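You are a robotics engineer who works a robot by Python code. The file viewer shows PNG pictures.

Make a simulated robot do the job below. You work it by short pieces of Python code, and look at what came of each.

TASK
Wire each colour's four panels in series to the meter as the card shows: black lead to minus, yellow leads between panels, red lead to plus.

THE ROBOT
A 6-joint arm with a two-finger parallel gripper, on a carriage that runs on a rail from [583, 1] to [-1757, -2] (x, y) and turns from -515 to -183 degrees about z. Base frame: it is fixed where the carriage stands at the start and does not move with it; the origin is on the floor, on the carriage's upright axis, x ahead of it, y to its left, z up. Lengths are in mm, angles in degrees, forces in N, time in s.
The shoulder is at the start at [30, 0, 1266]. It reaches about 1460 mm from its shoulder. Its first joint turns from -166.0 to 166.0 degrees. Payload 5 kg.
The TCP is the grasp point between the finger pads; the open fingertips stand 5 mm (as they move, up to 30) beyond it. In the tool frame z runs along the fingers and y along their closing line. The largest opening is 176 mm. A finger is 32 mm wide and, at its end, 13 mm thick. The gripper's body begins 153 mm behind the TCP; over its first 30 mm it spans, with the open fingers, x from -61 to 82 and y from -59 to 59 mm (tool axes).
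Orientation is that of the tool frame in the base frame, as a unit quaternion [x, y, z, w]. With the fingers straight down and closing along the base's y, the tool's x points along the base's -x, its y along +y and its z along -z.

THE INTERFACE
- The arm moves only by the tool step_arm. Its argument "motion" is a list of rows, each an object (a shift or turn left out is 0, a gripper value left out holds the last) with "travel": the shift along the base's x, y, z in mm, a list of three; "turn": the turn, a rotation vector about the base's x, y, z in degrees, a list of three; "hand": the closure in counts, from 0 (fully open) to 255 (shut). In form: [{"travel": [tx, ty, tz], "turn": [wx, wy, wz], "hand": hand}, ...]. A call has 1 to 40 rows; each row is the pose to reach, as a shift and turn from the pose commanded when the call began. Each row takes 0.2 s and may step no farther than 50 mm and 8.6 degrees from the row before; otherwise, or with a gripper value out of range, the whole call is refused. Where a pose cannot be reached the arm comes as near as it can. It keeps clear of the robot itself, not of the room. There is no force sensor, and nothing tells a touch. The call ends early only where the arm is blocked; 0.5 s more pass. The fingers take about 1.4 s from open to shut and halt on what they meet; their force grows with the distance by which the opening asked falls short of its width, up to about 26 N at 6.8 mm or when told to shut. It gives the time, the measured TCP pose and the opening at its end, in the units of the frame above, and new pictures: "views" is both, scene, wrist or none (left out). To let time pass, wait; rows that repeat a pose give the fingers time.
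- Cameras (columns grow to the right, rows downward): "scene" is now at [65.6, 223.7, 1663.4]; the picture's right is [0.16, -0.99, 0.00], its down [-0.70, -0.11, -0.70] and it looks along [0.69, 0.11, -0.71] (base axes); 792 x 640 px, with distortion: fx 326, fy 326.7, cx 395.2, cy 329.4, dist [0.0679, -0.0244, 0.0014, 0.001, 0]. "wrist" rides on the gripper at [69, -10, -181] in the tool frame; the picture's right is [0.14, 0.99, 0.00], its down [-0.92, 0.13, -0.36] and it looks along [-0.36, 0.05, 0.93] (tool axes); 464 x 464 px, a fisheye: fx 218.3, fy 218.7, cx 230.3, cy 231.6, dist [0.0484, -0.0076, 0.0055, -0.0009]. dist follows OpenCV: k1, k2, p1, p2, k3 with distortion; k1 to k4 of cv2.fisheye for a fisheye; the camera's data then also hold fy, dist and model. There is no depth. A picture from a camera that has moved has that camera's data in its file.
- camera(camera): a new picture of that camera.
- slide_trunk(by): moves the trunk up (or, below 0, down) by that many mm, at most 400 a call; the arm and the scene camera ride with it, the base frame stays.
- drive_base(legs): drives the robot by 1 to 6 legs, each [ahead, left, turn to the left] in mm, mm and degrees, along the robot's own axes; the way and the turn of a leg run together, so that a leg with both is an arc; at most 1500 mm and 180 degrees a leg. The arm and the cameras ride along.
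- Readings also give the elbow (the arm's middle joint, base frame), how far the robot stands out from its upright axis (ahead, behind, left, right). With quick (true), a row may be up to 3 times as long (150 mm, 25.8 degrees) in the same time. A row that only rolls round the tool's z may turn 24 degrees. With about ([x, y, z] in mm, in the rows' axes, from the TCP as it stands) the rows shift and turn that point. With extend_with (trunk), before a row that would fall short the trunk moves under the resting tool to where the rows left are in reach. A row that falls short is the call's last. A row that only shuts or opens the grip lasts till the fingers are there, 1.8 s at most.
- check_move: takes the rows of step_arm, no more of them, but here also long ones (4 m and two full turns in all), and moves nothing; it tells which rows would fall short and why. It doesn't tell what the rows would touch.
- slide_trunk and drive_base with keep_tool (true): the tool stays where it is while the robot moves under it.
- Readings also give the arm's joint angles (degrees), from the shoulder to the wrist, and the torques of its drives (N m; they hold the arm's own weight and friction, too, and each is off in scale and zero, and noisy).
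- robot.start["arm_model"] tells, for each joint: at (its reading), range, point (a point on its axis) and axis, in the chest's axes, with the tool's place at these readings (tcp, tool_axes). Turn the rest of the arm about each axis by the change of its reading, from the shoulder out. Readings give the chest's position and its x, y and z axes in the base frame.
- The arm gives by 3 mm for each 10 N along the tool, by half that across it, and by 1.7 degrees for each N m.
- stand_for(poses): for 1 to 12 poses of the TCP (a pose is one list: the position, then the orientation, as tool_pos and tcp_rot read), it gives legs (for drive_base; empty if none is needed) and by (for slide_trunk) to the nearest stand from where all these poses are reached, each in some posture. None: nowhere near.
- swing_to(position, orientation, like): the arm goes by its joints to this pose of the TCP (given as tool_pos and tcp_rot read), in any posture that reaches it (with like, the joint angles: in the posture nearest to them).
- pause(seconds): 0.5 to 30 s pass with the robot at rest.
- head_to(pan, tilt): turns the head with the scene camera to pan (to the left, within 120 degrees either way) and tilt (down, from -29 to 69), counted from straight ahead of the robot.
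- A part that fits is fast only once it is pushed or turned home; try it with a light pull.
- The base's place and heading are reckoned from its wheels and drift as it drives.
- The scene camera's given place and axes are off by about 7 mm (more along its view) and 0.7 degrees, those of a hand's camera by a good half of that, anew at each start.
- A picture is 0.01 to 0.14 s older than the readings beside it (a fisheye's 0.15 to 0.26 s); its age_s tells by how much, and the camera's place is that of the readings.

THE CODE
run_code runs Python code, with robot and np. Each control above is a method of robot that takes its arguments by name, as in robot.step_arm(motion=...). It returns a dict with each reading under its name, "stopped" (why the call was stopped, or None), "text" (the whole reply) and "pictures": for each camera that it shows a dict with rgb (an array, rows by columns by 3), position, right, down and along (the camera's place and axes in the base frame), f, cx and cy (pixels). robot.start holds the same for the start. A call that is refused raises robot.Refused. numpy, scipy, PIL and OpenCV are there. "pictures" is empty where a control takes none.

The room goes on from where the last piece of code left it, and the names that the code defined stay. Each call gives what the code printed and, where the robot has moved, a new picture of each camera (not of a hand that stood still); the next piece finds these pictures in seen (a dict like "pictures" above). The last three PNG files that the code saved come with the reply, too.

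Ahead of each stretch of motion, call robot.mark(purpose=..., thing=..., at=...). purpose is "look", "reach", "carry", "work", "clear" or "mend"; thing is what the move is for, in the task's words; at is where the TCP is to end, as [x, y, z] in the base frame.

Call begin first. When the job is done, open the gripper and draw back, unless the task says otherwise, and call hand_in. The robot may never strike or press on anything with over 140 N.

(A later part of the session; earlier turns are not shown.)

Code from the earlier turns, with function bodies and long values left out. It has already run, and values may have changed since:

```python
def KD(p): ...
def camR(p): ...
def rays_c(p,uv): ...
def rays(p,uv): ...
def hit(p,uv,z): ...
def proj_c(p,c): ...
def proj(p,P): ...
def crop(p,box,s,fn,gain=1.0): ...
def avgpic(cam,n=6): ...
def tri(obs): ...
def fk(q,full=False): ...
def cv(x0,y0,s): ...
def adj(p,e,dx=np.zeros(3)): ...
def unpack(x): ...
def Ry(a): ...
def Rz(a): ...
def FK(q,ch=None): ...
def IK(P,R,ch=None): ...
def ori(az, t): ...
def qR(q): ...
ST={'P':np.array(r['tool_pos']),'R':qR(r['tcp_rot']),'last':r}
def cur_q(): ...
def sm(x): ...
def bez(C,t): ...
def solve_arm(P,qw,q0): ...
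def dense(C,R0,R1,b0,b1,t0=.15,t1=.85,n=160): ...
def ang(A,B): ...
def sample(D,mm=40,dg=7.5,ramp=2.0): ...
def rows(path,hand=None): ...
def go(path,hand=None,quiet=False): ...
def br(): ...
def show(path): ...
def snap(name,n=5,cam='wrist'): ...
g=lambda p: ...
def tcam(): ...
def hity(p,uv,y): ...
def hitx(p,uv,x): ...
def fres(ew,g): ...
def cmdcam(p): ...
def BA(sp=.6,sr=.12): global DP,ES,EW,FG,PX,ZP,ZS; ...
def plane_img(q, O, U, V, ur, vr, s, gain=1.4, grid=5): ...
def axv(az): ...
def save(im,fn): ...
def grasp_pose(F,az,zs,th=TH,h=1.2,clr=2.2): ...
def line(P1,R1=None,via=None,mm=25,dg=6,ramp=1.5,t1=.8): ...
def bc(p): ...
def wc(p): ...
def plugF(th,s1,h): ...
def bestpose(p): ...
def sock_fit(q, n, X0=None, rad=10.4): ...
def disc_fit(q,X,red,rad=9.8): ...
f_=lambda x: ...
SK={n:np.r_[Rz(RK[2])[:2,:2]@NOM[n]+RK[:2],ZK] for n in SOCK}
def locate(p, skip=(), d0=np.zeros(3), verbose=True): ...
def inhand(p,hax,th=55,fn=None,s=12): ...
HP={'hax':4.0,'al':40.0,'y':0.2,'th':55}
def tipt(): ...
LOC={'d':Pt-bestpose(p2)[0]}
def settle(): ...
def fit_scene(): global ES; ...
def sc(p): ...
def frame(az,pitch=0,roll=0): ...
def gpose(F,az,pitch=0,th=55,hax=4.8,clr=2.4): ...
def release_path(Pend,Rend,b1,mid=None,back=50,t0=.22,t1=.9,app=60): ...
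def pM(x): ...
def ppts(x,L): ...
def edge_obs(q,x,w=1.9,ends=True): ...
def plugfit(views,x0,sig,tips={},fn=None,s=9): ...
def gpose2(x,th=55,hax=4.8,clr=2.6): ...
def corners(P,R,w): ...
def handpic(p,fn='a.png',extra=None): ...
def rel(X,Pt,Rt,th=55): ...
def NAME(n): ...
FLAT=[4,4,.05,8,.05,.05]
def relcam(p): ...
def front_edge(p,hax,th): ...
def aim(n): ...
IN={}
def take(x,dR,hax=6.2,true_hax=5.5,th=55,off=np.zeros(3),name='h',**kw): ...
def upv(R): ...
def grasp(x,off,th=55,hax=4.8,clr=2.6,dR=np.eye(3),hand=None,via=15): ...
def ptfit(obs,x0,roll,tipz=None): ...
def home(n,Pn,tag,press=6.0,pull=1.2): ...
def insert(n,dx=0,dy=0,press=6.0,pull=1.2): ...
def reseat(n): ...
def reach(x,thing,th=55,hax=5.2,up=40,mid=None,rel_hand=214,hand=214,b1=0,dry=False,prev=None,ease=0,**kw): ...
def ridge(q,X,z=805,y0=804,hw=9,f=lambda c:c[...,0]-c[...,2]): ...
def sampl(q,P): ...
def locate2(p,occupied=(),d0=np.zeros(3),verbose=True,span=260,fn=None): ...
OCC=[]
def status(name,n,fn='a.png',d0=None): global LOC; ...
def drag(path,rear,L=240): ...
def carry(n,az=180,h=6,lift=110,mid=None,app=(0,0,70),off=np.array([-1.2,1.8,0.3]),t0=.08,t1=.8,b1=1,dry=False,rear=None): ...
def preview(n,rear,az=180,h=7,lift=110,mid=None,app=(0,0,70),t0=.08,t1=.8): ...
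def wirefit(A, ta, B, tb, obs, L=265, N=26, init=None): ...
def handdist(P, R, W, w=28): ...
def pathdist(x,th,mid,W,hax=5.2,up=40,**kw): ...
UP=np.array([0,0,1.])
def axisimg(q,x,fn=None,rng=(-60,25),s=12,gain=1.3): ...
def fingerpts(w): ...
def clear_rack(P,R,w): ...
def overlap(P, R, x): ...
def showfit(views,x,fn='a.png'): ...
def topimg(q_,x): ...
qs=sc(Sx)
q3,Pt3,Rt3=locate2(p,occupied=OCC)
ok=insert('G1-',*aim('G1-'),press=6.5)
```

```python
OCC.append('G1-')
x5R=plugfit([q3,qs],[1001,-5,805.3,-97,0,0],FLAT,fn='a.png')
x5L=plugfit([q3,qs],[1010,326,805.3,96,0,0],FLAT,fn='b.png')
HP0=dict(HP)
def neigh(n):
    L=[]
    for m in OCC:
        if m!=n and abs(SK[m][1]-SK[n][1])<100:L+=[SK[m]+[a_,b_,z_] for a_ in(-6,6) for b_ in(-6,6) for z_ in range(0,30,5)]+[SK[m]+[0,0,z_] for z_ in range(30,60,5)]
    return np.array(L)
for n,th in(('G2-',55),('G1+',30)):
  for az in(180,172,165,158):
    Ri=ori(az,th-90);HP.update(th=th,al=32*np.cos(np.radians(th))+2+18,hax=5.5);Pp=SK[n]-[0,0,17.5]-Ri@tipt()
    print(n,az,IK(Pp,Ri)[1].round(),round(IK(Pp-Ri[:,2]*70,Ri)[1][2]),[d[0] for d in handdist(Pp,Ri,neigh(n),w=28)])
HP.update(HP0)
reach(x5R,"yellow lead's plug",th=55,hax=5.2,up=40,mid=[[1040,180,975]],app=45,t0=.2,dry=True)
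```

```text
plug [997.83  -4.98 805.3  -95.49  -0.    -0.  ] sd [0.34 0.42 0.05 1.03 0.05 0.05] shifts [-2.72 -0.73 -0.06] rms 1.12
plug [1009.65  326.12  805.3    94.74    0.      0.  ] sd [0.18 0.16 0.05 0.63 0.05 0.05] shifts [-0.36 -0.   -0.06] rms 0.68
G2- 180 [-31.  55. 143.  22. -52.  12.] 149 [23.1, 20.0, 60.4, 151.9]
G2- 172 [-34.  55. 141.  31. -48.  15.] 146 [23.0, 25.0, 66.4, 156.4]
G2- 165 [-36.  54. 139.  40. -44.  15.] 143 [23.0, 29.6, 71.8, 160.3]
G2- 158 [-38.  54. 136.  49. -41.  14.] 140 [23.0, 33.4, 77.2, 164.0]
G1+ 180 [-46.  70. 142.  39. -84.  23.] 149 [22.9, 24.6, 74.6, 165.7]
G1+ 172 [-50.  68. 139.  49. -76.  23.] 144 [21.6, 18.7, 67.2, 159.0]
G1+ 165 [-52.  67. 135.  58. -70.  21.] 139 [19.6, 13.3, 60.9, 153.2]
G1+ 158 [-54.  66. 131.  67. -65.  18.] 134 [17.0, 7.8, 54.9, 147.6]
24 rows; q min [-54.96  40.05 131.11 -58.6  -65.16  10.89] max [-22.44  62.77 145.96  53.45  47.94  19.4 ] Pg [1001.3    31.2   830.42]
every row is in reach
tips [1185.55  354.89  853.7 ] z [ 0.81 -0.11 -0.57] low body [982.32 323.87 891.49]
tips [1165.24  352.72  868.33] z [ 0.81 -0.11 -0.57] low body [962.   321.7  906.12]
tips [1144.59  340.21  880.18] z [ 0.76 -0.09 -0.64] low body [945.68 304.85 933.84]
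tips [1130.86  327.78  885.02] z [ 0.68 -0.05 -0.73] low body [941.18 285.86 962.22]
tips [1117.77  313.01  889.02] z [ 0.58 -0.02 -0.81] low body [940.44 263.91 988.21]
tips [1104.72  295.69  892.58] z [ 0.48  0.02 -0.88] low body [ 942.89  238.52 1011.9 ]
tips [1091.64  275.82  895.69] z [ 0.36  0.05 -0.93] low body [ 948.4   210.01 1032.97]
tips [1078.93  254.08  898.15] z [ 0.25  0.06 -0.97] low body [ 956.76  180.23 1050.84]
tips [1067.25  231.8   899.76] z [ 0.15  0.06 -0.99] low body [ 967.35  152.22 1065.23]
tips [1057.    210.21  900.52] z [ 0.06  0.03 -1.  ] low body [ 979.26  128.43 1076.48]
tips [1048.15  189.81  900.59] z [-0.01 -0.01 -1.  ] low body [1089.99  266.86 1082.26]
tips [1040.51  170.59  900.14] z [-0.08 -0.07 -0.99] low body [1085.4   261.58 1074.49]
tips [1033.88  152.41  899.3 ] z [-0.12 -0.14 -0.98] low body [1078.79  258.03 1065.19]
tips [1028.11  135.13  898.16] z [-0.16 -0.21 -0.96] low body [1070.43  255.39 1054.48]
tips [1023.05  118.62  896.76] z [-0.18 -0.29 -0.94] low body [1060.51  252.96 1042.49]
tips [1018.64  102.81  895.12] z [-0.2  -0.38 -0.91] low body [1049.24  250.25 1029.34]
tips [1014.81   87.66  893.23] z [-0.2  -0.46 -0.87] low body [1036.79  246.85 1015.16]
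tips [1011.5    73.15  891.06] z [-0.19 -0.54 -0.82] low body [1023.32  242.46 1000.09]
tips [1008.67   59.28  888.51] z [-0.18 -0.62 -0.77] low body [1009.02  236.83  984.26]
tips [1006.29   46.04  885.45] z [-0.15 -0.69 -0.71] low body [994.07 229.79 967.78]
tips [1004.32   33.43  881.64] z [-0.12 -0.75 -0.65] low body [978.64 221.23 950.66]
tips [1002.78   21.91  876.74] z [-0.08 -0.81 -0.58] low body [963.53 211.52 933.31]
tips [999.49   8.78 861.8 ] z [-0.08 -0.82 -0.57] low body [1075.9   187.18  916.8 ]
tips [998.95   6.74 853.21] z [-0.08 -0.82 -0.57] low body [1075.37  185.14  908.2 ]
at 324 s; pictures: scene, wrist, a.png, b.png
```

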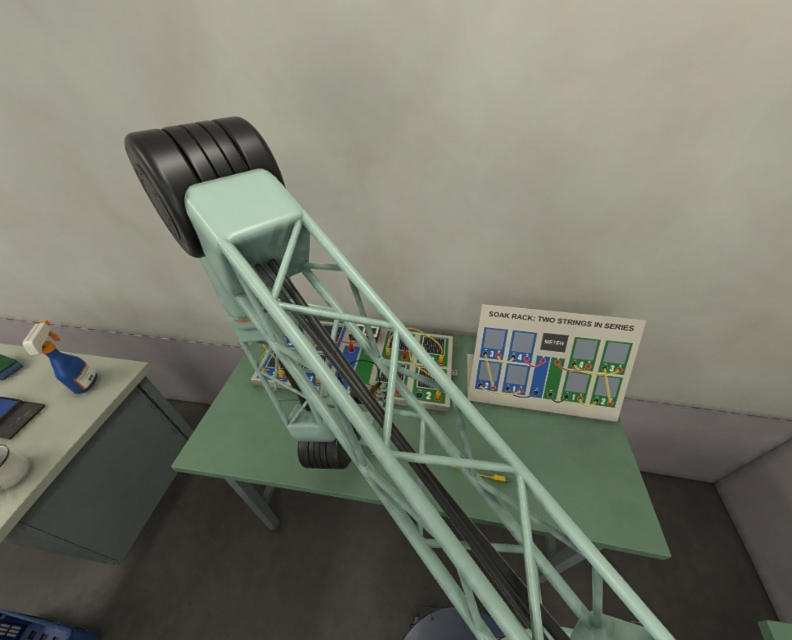

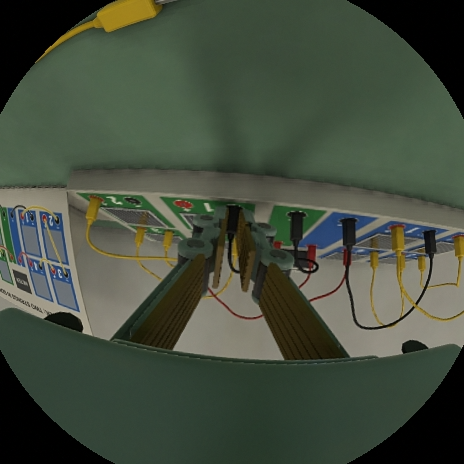

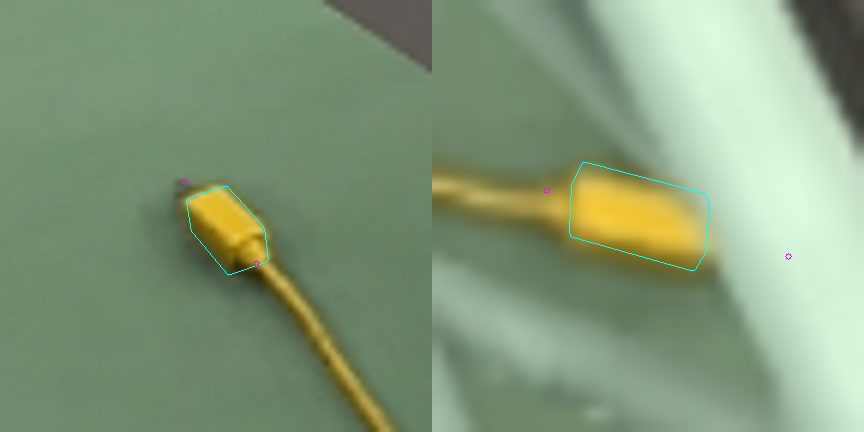

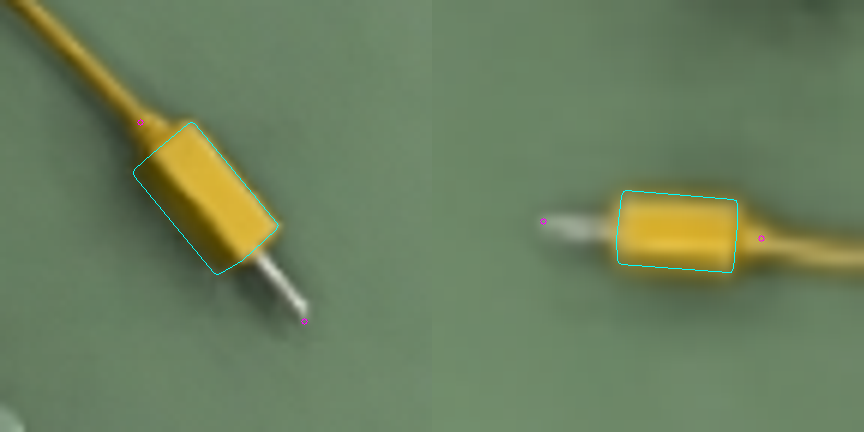

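```python
x5R=np.array([1000,-5,804.7,-91,0,0.])
path=reach(x5R,"last yellow lead's plug",th=55,hax=5.2,up=40,mid=[[1065,190,975]],app=45,t0=.2,prev="black plug in green panel 1 minus")
if path is not None:
    p=snap('y5R');Sx=avgpic('scene',3)
    q2,dR=relcam(p);xr=plugfit([q2],x5R,FLAT,fn='a.png');print(xr-x5R)
```

```text
25 rows; q min [-54.9   40.12 132.4  -63.69 -65.12  13.55] max [-22.61  62.78 145.58  53.43  47.55  19.35] Pg [1000.63   31.35  829.81]
every row is in reach
t 330.5 pos [1001.9, 30.8, 868.3] err [ 1.27 -0.55 -1.51] rot [-0.01  0.34 -0.27] w 27.8 q [-36.2  62.6 133.  -63.3  46.7  16.6] chest [563.3, 0.4, 1265.1]
plug [998.17  -5.66 804.7  -92.36  -0.    -0.01] sd [0.17 0.23 0.05 0.59 0.05 0.05] shifts [] rms 0.69
[-1.83 -0.66 -0.   -1.36 -0.   -0.01]
at 331 s; pictures: scene, wrist, a.png
```

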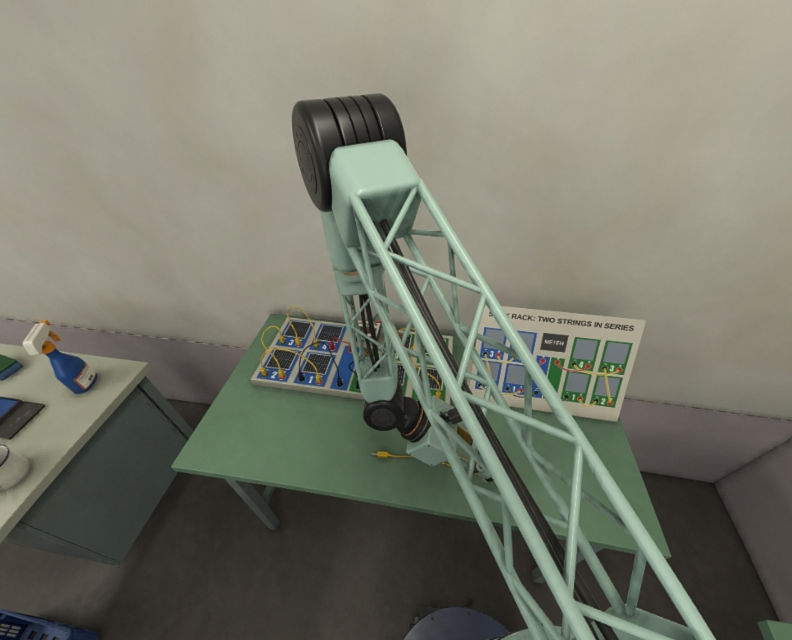

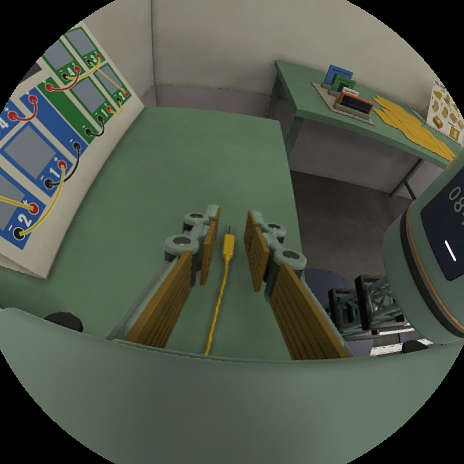

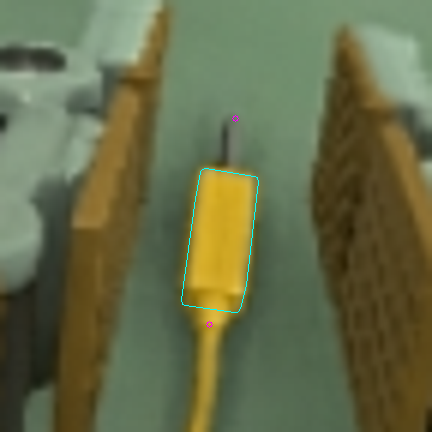

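```python
xr[3]=-91.3
p=take(xr,dR,hax=6.2,true_hax=5.6,name='hy5R',clr=3.4)
```

```text
lowest finger corner 798.4915765245696
t 333.2 pos [1000.3, 32.8, 828.9] err [1.28 1.31 0.09] rot [-0.07  0.34  0.3 ] w 11.8 q [-36.6  66.7 131.2 -65.4  45.7  19.9] chest [563.2, 0.2, 1265.1]
edges [22.59 22.04] {'hax': 5.6, 'al': 40.715367817878544, 'y': -0.3, 'th': 55} tq [  0.8  -57.44   5.56   0.34   1.48   0.42]
at 334 s; pictures: scene, wrist, a.png
```

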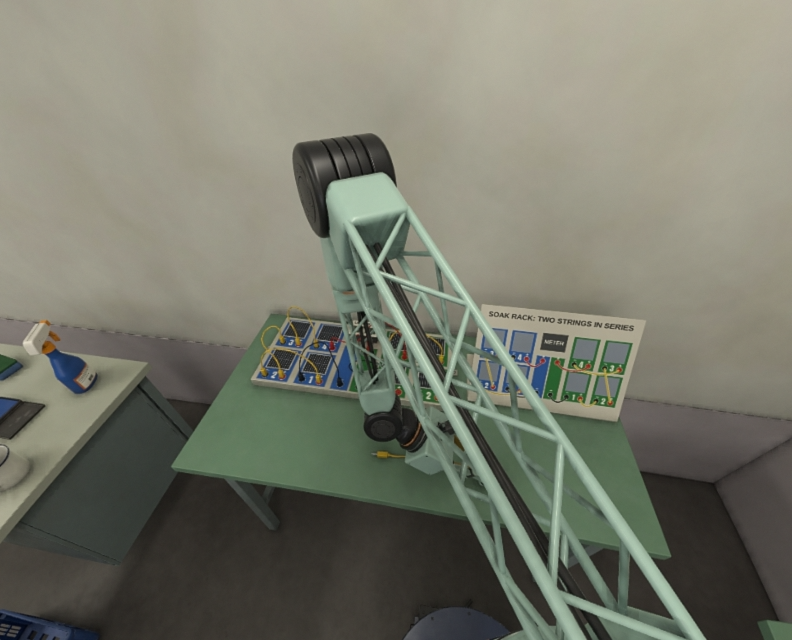

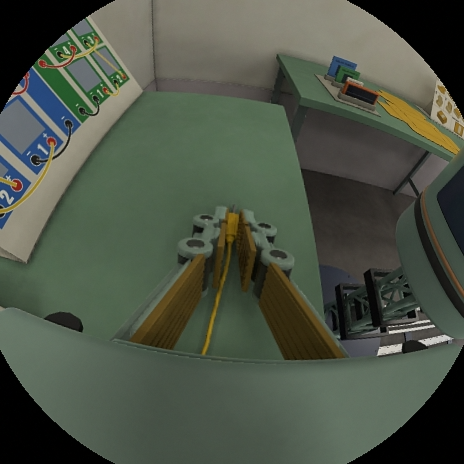

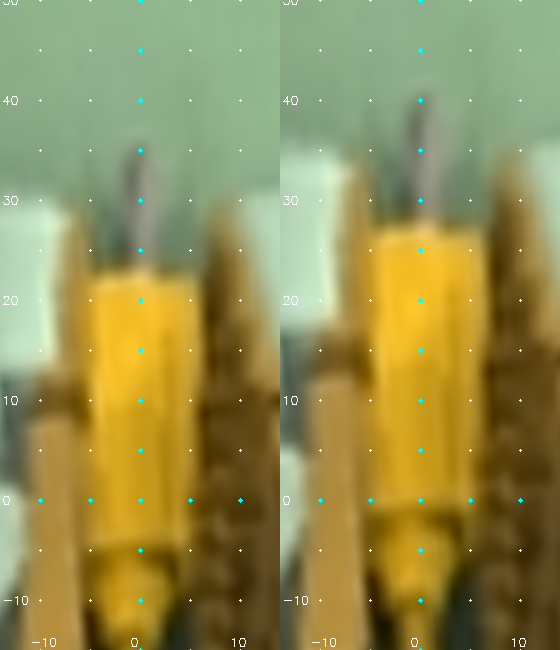

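```python
HP.update(al=40.7,hax=5.5,y=0.3)
kw=dict(az=165,lift=[15,0,110],mid=[[1120,110,950]],app=(-40,5,55))
preview('G2-',[1012,295],**kw);carry('G2-',h=7,dry=True,**kw)
```

```text
max J3 146.36143665334475
grip [1000.63   16.32  808.77] body [1003.13  187.55  947.8 ] other end [1010.41  256.09] dist 240
grip [1012.59   24.81  841.92] body [1025.72  184.44  993.57] other end [1010.41  256.09] dist 234
grip [1023.74   36.78  857.2 ] body [1051.59  170.32 1030.55] other end [1010.41  256.09] dist 226
grip [1035.99   50.07  868.9 ] body [1071.16  152.91 1060.85] other end [1010.41  256.09] dist 217
grip [1049.57   64.46  878.89] body [1083.75  134.62 1085.2 ] other end [1010.41  256.09] dist 209
grip [1064.63   79.99  887.89] body [1089.05  118.71 1103.67] other end [1010.41  256.09] dist 202
grip [1081.48   97.09  896.21] body [1087.17  109.44 1116.37] other end [1010.41  256.09] dist 197
grip [1100.8   117.08  903.91] body [1078.57  113.07 1123.33] other end [1010.41  256.09] dist 193
grip [1123.94  143.03  910.61] body [1064.05  139.45 1122.88] other end [1010.41  256.09] dist 192
grip [1150.68  177.84  914.03] body [1046.77  194.56 1107.88] other end [1010.41  256.09] dist 194
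grip [1182.39  223.15  900.78] body [1047.84  259.2  1071.81] other end [1010.41  256.09] dist 200
grip [1201.34  233.16  877.2 ] body [1066.79  269.21 1048.24] other end [1010.41  256.09] dist 205
23 rows; q min [-36.61  39.57 131.83 -65.14 -43.17  12.85] max [-12.83  65.75 146.36  41.41  46.58  19.86]
every row is in reach
tip [999.55 -24.36 814.33] body [1003.13  187.55  947.8 ] other end None
tip [1006.79  -15.79  844.3 ] body [1025.72  184.43  993.58] other end None
tip [1009.89   -1.7   853.31] body [1051.6   170.27 1030.57] other end None
tip [1015.31   16.1   858.58] body [1071.18  152.82 1060.87] other end None
tip [1023.78   37.05  862.41] body [1083.79  134.47 1085.21] other end None
tip [1035.9    60.63  865.85] body [1089.13  118.49 1103.66] other end None
tip [1052.37   86.48  869.36] body [1087.3   109.12 1116.34] other end None
tip [1074.27  114.7   872.83] body [1078.79  112.58 1123.25] other end None
tip [1103.4   146.27  875.44] body [1064.44  138.67 1122.74] other end None
tip [1139.09  181.13  874.92] body [1047.45  193.38 1107.7 ] other end None
tip [1178.26  223.23  859.79] body [1048.95  257.57 1071.53] other end None
tip [1197.31  233.08  836.2 ] body [1067.99  267.41 1047.94] other end None
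at 334 s; pictures: scene, wrist
```

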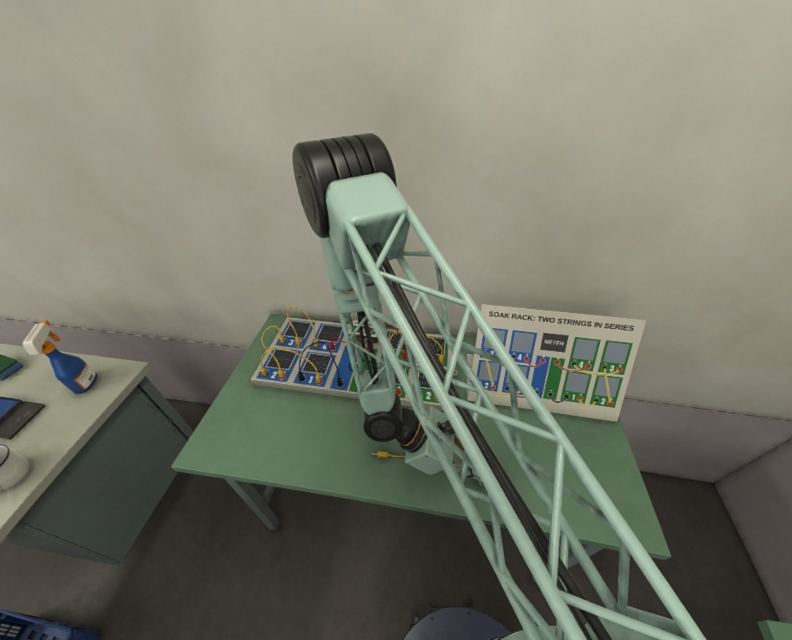

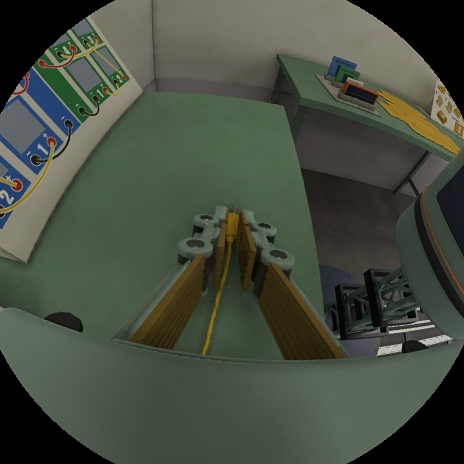

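```python
def carrypath(n,az,lift,mid,app,h=7,t0=.08,t1=.8):
    Ri=ori(az,HP['th']-90);Pp=SK[n]+[0,0,h]-Ri@tipt()
    return sample(dense([ST['P'],ST['P']+lift]+list(mid)+[Pp+app,Pp],ST['R'],Ri,br(),1,t0,t1))
NB=np.vstack([neigh('G2-'),[SK['G2+']+[dx,dy,z_] for dx,dy,z_ in((2,0,60),(8,4,70),(20,12,80),(40,25,85))]])
for kw in(dict(az=163,lift=[25,10,100],mid=[[1120,150,935]],app=(-40,10,50)),dict(az=163,lift=[30,20,100],mid=[[1135,170,935]],app=(-35,10,50))):
    path=carrypath('G2-',**kw);print(len(path),max(e[2][2] for e in path),[min(d[0] for d in handdist(e[0],e[1],NB,w=12)) for e in path[-9:]],[round((e[0]+e[1]@tipt())[2]) for e in path])
```

```text
23 144.921734876697 [97.4, 83.7, 70.8, 60.5, 52.2, 44.7, 38.6, 37.0, 36.0] [814, 834, 840, 845, 848, 850, 852, 853, 855, 856, 857, 859, 860, 862, 864, 865, 867, 867, 868, 867, 859, 843, 836]
23 143.9968139917389 [88.3, 75.7, 64.6, 55.4, 47.9, 41.6, 37.6, 37.1, 36.0] [814, 833, 840, 844, 847, 850, 851, 853, 854, 856, 857, 859, 860, 862, 863, 865, 866, 867, 868, 867, 860, 844, 836]
at 334 s; pictures: none, as the robot has not moved
```

```python
p=carry('G2-',h=7,az=163,lift=[25,10,105],mid=[[1125,150,945]],app=(-38,10,50))
```

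```text
23 rows; q min [-37.51  40.16 131.06 -64.96 -42.11  12.56] max [-14.79  65.75 144.84  44.21  46.78  19.64]
every row is in reach
t 338.7 pos [1174.2, 239.7, 892.5] err [ 0.71 -0.34  0.2 ] rot [-0.35 -0.02  0.12] w 11.8 q [-36.8  51.4 138.8  44.2 -41.9  11.9] chest [563.4, 0.3, 1265.1]
strip fit: px 4648 rms 1.26 tool-cmd [-1.    1.64  0.11] rot [-0.33 -0.27  0.16]
preG2- tip-socket [ 0.48 -0.42  6.97] tool-cmd [-1.    1.64  0.11] read-cmd [ 0.31 -0.44  0.2 ] rot [-0.33 -0.27  0.16] w 11.8 tq [  0.86 -56.03   0.9    0.28  -1.79   0.4 ]
at 339 s; pictures: scene, wrist, a.png
```

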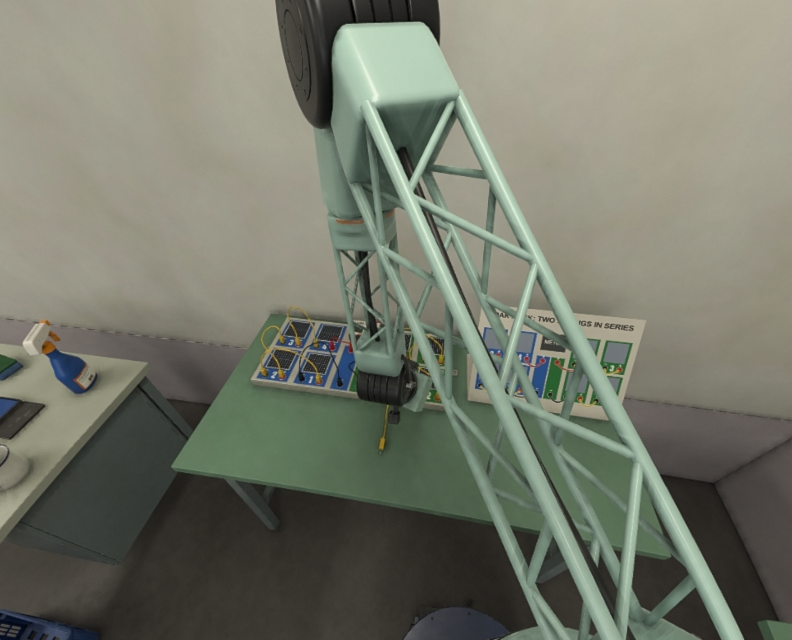

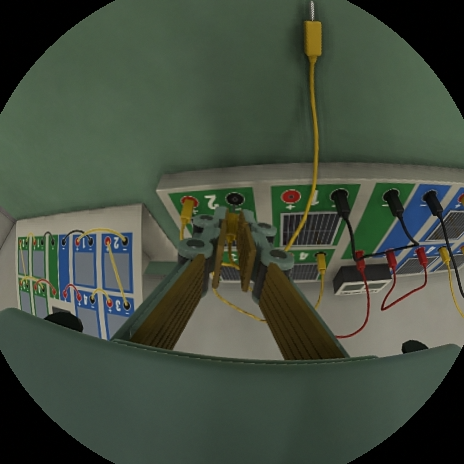

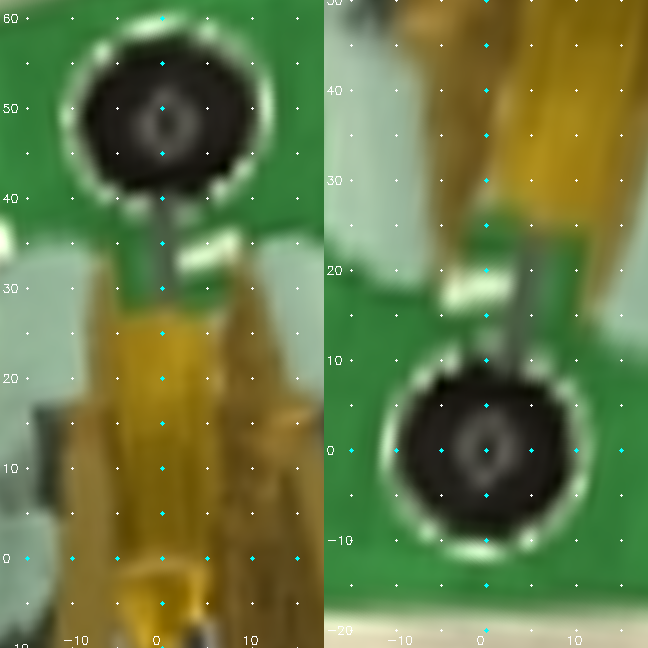

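```python
HP.update(y=0.0); ok=insert('G2-',*aim('G2-'),press=6.5);print(ok)
```

```text
socket seen off by [-0.16  0.    0.  ] 11.0 0.26
G2-_18_a tip-socket [ 0.05 -0.14 -3.49] tool-cmd [-0.71  1.55  1.15] read-cmd [0.17 0.85 1.57] rot [-0.36 -0.19  0.14] w 11.8 tq [  0.98 -56.74   1.51   0.12  -1.72   0.48]
G2-_18_b tip-socket [  0.81  -0.32 -17.71] tool-cmd [-0.72  1.54  6.17] read-cmd [-0.43  0.75  5.27] rot [-0.55 -0.98  0.15] w 11.8 tq [ -0.66 -45.98   3.38  -0.74   1.86   0.39]
G2-_18_c tip-socket [  0.44  -0.24 -17.49] tool-cmd [-0.32  1.31 -0.82] read-cmd [ 1.17  0.35 -1.52] rot [-0.21 -0.2   0.11] w 11.8 tq [  0.74 -57.77   1.8    0.22  -2.07   0.46]
HOLDS 17.71 17.49
True
at 343 s; pictures: scene, wrist, a.png
```

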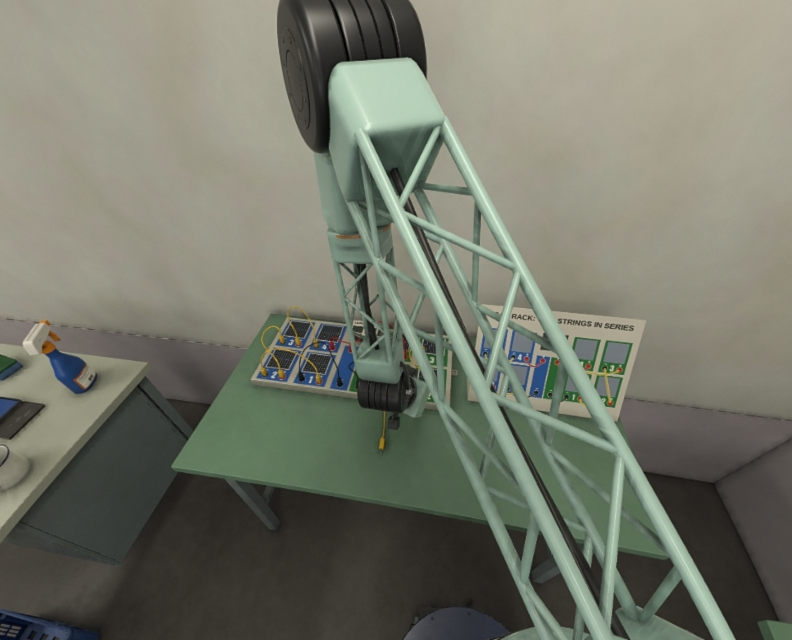

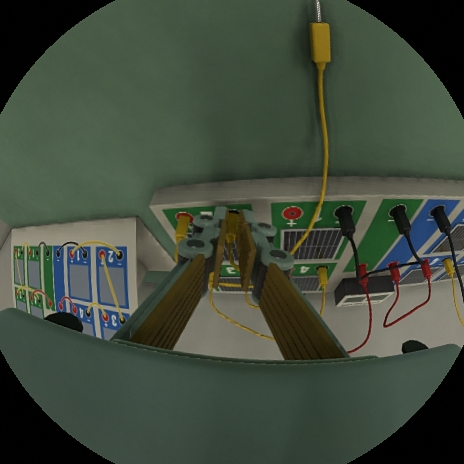

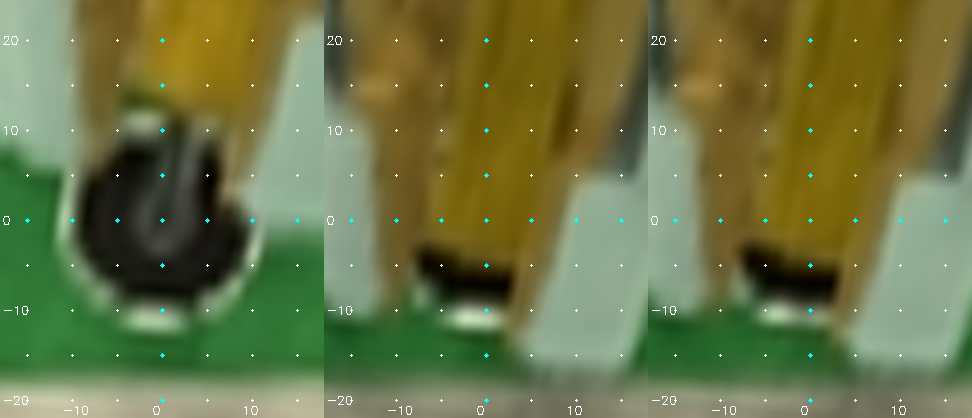

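```python
OCC.append('G2-');qw=LOC['q'];Sx=avgpic('scene',6);qs=sc(Sx)
a=hit(qw,[(319.5,23),(321.5,62)],805.3);d=a[0]-a[1];print(a)
x5L=plugfit([qw,qs],[*a[0][:2],805.3,np.degrees(np.arctan2(d[1],d[0])),0,0],FLAT,fn='a.png')
xf=plugfit([qw,qs],x5L,[4,4,.3,8,10,10])
crop(IN['last'],(200,0,400,320),3,'b.png',1.8);crop(Sx,(360,395,410,460),12,'c.png',1.5)
```

```text
[[1025.65  320.41  805.3 ]
 [1054.08  321.82  805.3 ]]
plug [1025.68  319.77  805.28 -177.54   -0.01   -0.05] sd [0.09 0.14 0.05 0.46 0.05 0.08] shifts [-0.86 -0.04 -0.24] rms 1.08
plug [1026.89  320.56  805.2  -174.32  -12.03  -12.38] sd [0.27 0.14 0.31 0.82 2.99 1.42] shifts [-1.31  0.97 -0.23] rms 0.71
at 343 s; pictures: a.png, b.png, c.png
```

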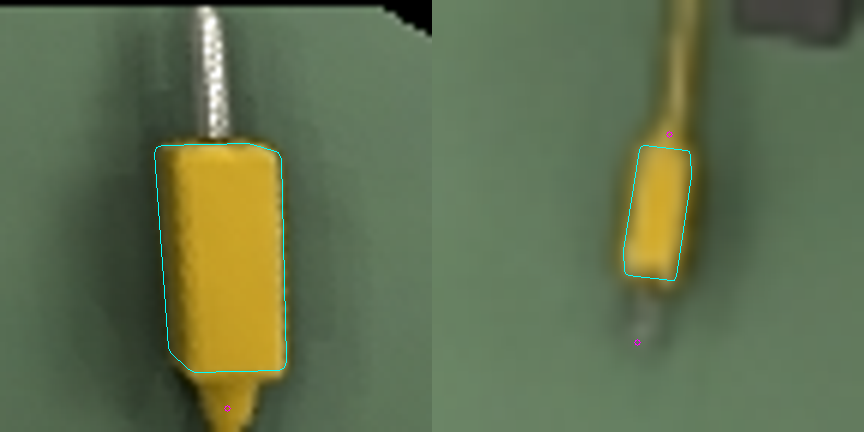

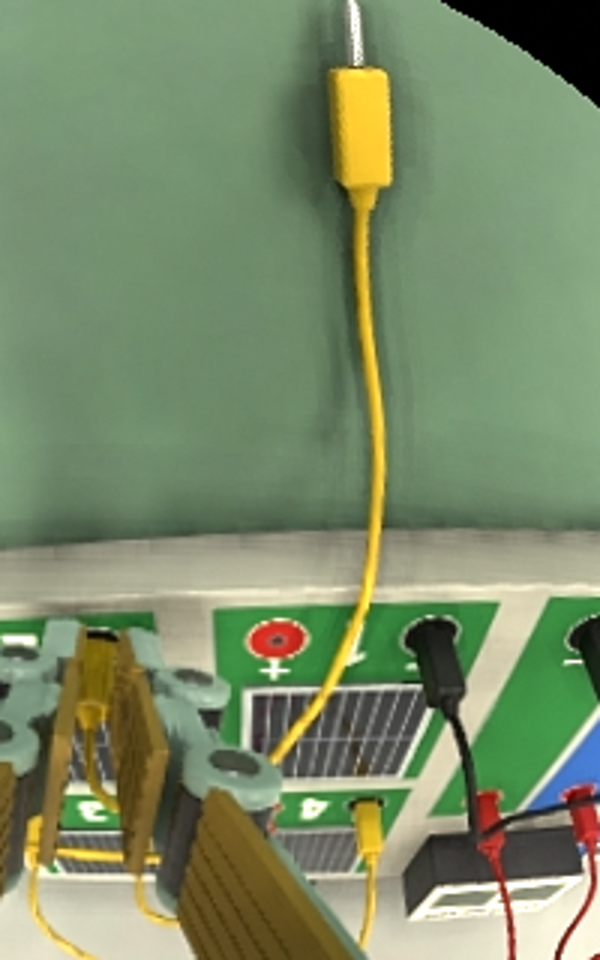

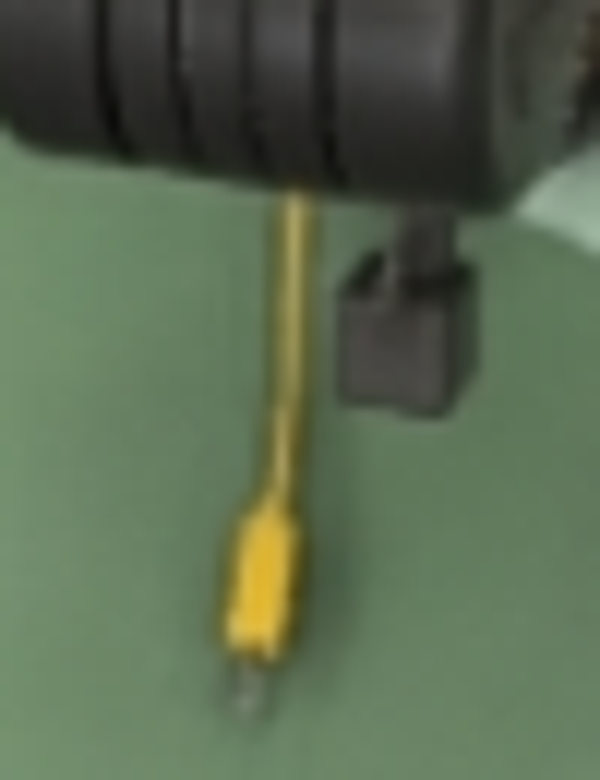

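```python
c1=cv(200,0,3);c2=cv(360,395,12)
uv1=[c1(*e) for e in[(362,240),(366,330),(376,410),(378,480),(373,550),(360,620),(335,680),(305,728),(275,760),(115,808),(97,785),(90,750)]]
uv2=[c2(*e) for e in[(283,470),(289,380),(293,290),(298,200)]]
ax=pM(x5L)[:,0]
WA=wirefit(SK['G2-']+[0,0,31],UP,x5L[:3]-ax*31,-ax,[(qw,uv1),(qs,uv2)],L=250,init=[1200,320,900]);print(WA[::2].round().astype(int).tolist())
HP0=dict(HP)
for th in(30,35,40,45):
    Pg,Rg,_=gpose2(x5L,th,5.6,2.3);print(th,[d[0] for d in handdist(Pg,Rg,WA[:-6])],IK(Pg,Rg)[0].round())
    for az in(172,166):
        Ri=ori(az,th-90);HP.update(th=th,al=32*np.cos(np.radians(th))+2+18,hax=5.5);Pp=SK['G1+']-[0,0,17.5]-Ri@tipt()
        print('   ',az,IK(Pp,Ri)[1].round(),round(IK(Pp-Ri[:,2]*70,Ri)[1][2]),[d[0] for d in handdist(Pp,Ri,neigh('G1+'),w=28)])
    HP.update(HP0)
pathdist(x5L,35,[[1050,280,990]],WA[3:-5],app=45,t0=.22)
```

```text
[[1196, 235, 860], [1194, 237, 879], [1188, 245, 896], [1179, 259, 905], [1168, 275, 906], [1158, 290, 900], [1149, 302, 889], [1140, 312, 874], [1131, 318, 859], [1121, 321, 843], [1108, 323, 828], [1093, 322, 817], [1076, 321, 809], [1057, 321, 805]]
30 [30.9, 30.9, 33.4, 32.7] [-28.  58. 111.  19.  40.   7.]
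    172 [-50.  68. 139.  49. -76.  23.] 144 [21.7, 18.7, 67.2, 159.0]
    166 [-52.  67. 136.  57. -71.  22.] 140 [20.0, 14.1, 61.8, 154.0]
35 [27.6, 27.6, 23.9, 28.0] [-27.  60. 107.  19.  47.   7.]
    172 [-48.  65. 139.  46. -70.  21.] 144 [21.7, 19.0, 65.0, 156.9]
    166 [-50.  64. 136.  54. -65.  20.] 141 [20.0, 14.7, 59.8, 152.2]
40 [24.2, 23.0, 13.4, 24.3] [-26.  62. 104.  19.  54.   7.]
    172 [-46.  62. 139.  44. -64.  19.] 144 [21.7, 18.2, 62.7, 154.7]
    166 [-48.  61. 136.  52. -60.  18.] 141 [20.0, 14.9, 57.8, 150.3]
45 [21.1, 17.4, 2.2, 21.4] [-25.  64. 100.  18.  60.   7.]
    172 [-44.  59. 139.  42. -57.  17.] 144 [21.7, 17.4, 60.2, 152.4]
    166 [-46.  59. 136.  50. -54.  16.] 140 [20.0, 14.5, 55.6, 148.3]
[1184.  238.  853.] [ 0.55 -0.17 -0.82] [-0.1, -6.5, 29.0, 122.0] [-37.  53. 139.  43. -43.  15.]
[1169.  242.  874.] [ 0.55 -0.17 -0.82] [0.9, -3.1, 54.8, 147.8] [-39.  51. 141.  45. -42.  14.]
[1145.  251.  896.] [ 0.49 -0.13 -0.86] [3.3, 28.2, 88.1, 181.1] [-39.  46. 142.  44. -36.  14.]
[1127.  259.  906.] [ 0.39 -0.08 -0.92] [17.0, 44.7, 104.1, 197.0] [-36.  43. 141.  41. -26.  13.]
[1112.  267.  912.] [ 0.27 -0.02 -0.96] [29.8, 56.1, 113.5, 203.5] [-33.  40. 139.  38. -16.  12.]
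[1097.  275.  915.] [ 0.15  0.03 -0.99] [41.2, 64.8, 118.1, 202.0] [-31.  39. 137.  35.  -5.  12.]
[1084.  283.  915.] [ 0.02  0.06 -1.  ] [51.2, 71.0, 118.5, 194.7] [-28.  39. 134.  32.   5.  11.]
[1073.  290.  913.] [-0.11  0.08 -0.99] [60.0, 75.4, 115.3, 182.3] [-27.  41. 130.  29.  15.  11.]
[1062.  297.  909.] [-0.23  0.08 -0.97] [67.3, 77.6, 108.7, 165.6] [-26.  43. 126.  26.  24.  10.]
[1054.  304.  903.] [-0.35  0.07 -0.93] [72.2, 77.9, 98.6, 145.1] [-25.  46. 121.  23.  33.  10.]
[1047.  310.  893.] [-0.46  0.04 -0.89] [73.1, 75.6, 84.6, 120.8] [-26.  49. 116.  20.  41.   9.]
[1042.  316.  878.] [-0.55 -0.01 -0.83] [65.5, 66.9, 66.5, 92.8] [-26.  53. 110.  18.  49.   9.]
[1041.  320.  858.] [-0.57 -0.02 -0.82] [53.5, 54.1, 52.1, 71.2] [-27.  56. 109.  18.  50.   8.]
[1041.  320.  849.] [-0.57 -0.02 -0.82] [48.2, 49.0, 46.8, 62.8] [-27.  56. 108.  18.  49.   8.]
at 343 s; pictures: none, as the robot has not moved
```

```python
path=reach(x5L,"last yellow lead's other plug",th=33,hax=5.2,up=40,mid=[[1050,245,985]],app=45,t0=.22,prev="yellow plug in green panel 2 minus")
if path is not None:
    p=snap('y5L');Sx=avgpic('scene',3)
    q2,dR=relcam(p);xr=plugfit([q2],x5L,FLAT,fn='a.png');print(xr-x5L)
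    print(plugfit([q2],np.r_[xr[:2],804.7,xr[3:]],FLAT)-xr)
```

```text
14 rows; q min [-38.84  39.43 109.73  17.91 -43.11   8.27] max [-25.07  55.51 142.14  44.58  47.27  14.54] Pg [1058.02  321.13  833.95]
every row is in reach
t 347.1 pos [1058.0, 321.3, 873.2] err [-0.02  0.2  -0.75] rot [-0.03  0.24  0.04] w 27.9 q [-27.   55.7 109.4  17.9  47.2   8.3] chest [563.4, 0.4, 1266.7]
plug [1024.6   319.04  805.28 -177.09   -0.01   -0.06] sd [0.23 0.19 0.05 0.73 0.05 0.05] shifts [] rms 0.75
[-1.09 -0.73 -0.    0.45 -0.   -0.01]
plug [1024.43  319.05  804.7  -177.04   -0.01   -0.07] sd [0.23 0.19 0.05 0.72 0.05 0.05] shifts [] rms 0.72
[-0.17  0.01 -0.58  0.06 -0.   -0.01]
at 348 s; pictures: scene, wrist, a.png
```

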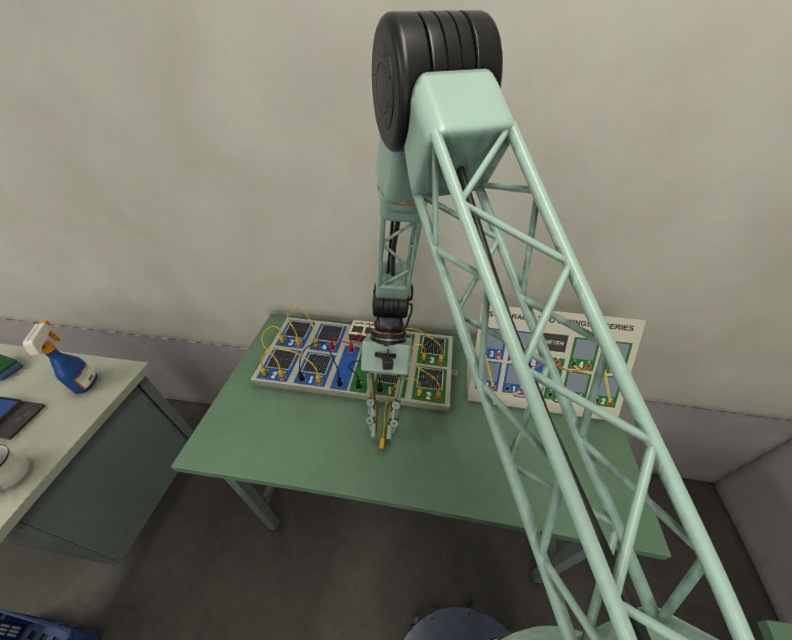

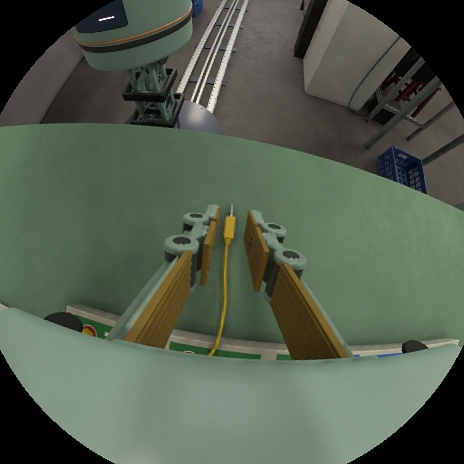

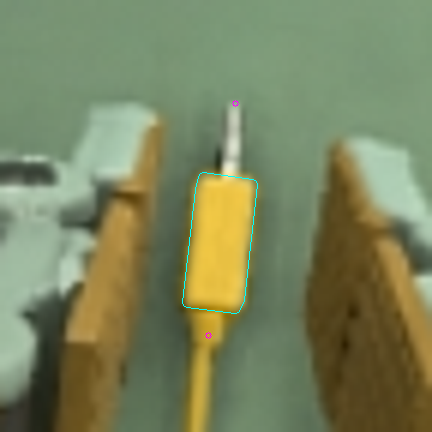

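```python
xr[2]=804.7
p=take(xr,dR,th=33,hax=6.3,true_hax=5.6,name='hy5L',via=10,clr=2.6)
```

```text
lowest finger corner 798.3702747238278
t 350.0 pos [1057.9, 319.7, 832.2] err [ 0.98 -0.95 -0.07] rot [-0.06  0.16  0.08] w 11.9 q [-27.   59.2 108.3  18.4  44.9   7.1] chest [563.2, 0.3, 1266.7]
edges [30.69 30.62] {'hax': 5.6, 'al': 49.05313599109644, 'y': -0.3, 'th': 33} tq [  0.49 -65.36  -4.25   0.03   1.55   0.44]
at 351 s; pictures: scene, wrist, a.png
```

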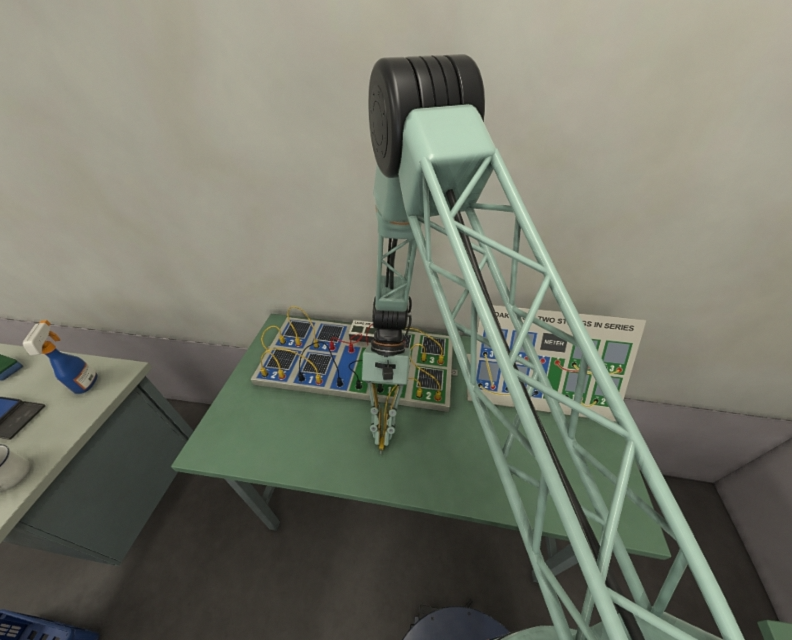

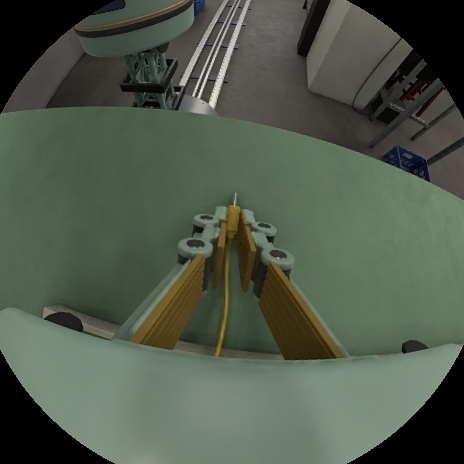

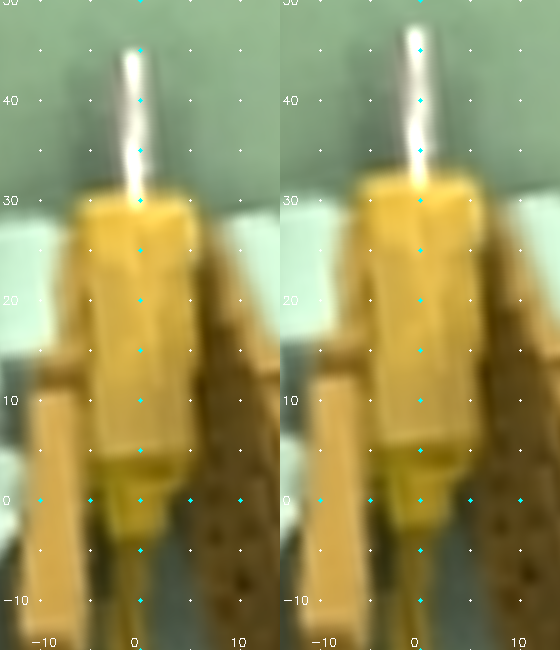

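```python
HP.update(al=48.5,hax=5.3,y=-0.4)
NB=neigh('G1+');kw=dict(az=170,lift=[15,0,105],mid=[[1105,312,945]],app=(-35,5,50))
path=carrypath('G1+',**kw);print(len(path),max(e[2][2] for e in path),[min(d[0] for d in handdist(e[0],e[1],NB,w=12)) for e in path[-9:]],[round((e[0]+e[1]@tipt())[2]) for e in path])
carry('G1+',h=7,dry=True,**kw)
```

```text
17 143.1644999895964 [76.1, 71.0, 66.7, 62.9, 58.8, 52.3, 40.7, 31.0, 28.7] [814, 836, 851, 859, 864, 867, 869, 871, 872, 873, 873, 873, 872, 870, 861, 844, 836]
17 rows; q min [-51.71  41.67 108.78  17.92 -70.05   7.36] max [-26.82  62.96 143.21  52.04  45.88  20.9 ]
every row is in reach
tip [1007.11  317.51  813.84] body [1162.03  326.05 1001.55] other end None
tip [1021.28  320.4   850.63] body [1151.83  315.76 1056.16] other end None
tip [1041.05  324.07  863.79] body [1120.13  305.26 1093.36] other end None
tip [1063.66  324.33  869.36] body [1084.23  304.73 1111.23] other end None
tip [1088.66  320.99  871.8 ] body [1048.52  312.05 1111.84] other end None
tip [1115.06  314.91  872.71] body [1017.28  322.61 1095.62] other end None
tip [1142.5   307.64  872.09] body [ 994.14  331.12 1063.79] other end None
tip [1176.87  300.07  860.74] body [ 991.88  333.09 1015.64] other end None
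tip [1197.18  297.08  836.2 ] body [1012.18  330.1   991.1 ] other end None
at 351 s; pictures: scene, wrist
```

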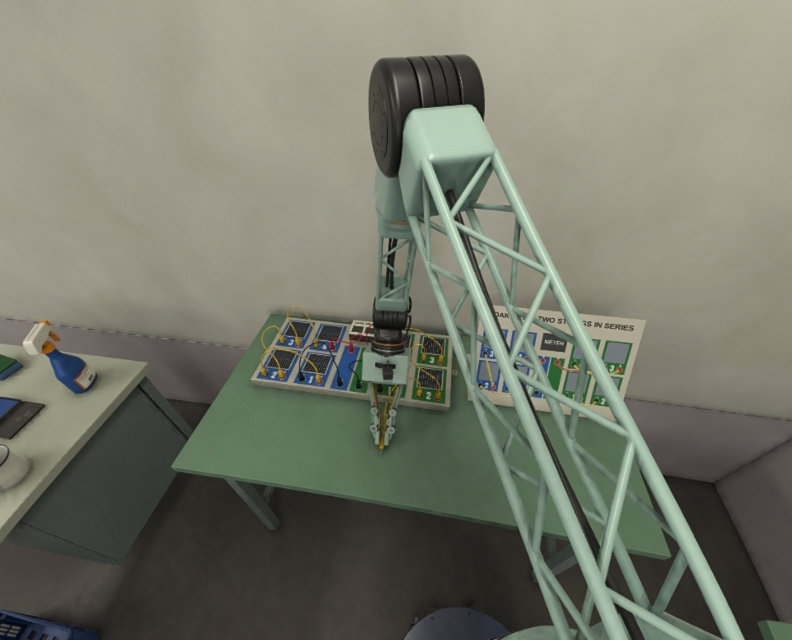

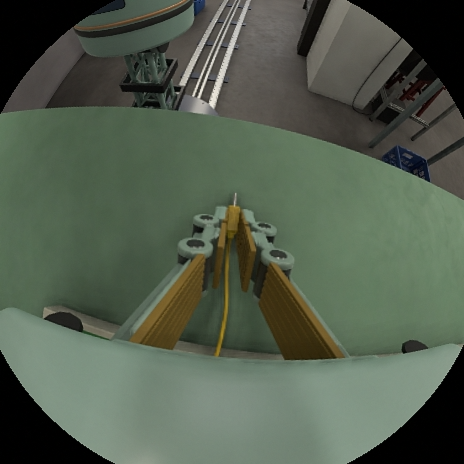

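```python
p=carry('G1+',h=7,**kw)
```

```text
17 rows; q min [-51.71  41.67 108.78  17.92 -70.05   7.36] max [-26.82  62.96 143.21  52.04  45.88  20.9 ]
every row is in reach
t 354.4 pos [1170.6, 302.4, 888.0] err [ 1.5  -0.03  0.38] rot [-0.11  0.17  0.14] w 11.9 q [-49.1  62.9 139.3  49.8 -69.9  20. ] chest [563.2, 0.2, 1266.8]
strip fit: px 3395 rms 1.07 tool-cmd [ 0.47  0.95 -1.34] rot [-0.04  0.    0.16]
preG1+ tip-socket [ 1.68 -0.81  5.37] tool-cmd [ 0.47  0.95 -1.34] read-cmd [ 2.5  -0.23  0.78] rot [-0.04  0.    0.16] w 11.9 tq [  0.47 -57.48   5.16   0.95  -2.59   0.35]
at 355 s; pictures: scene, wrist, a.png
```

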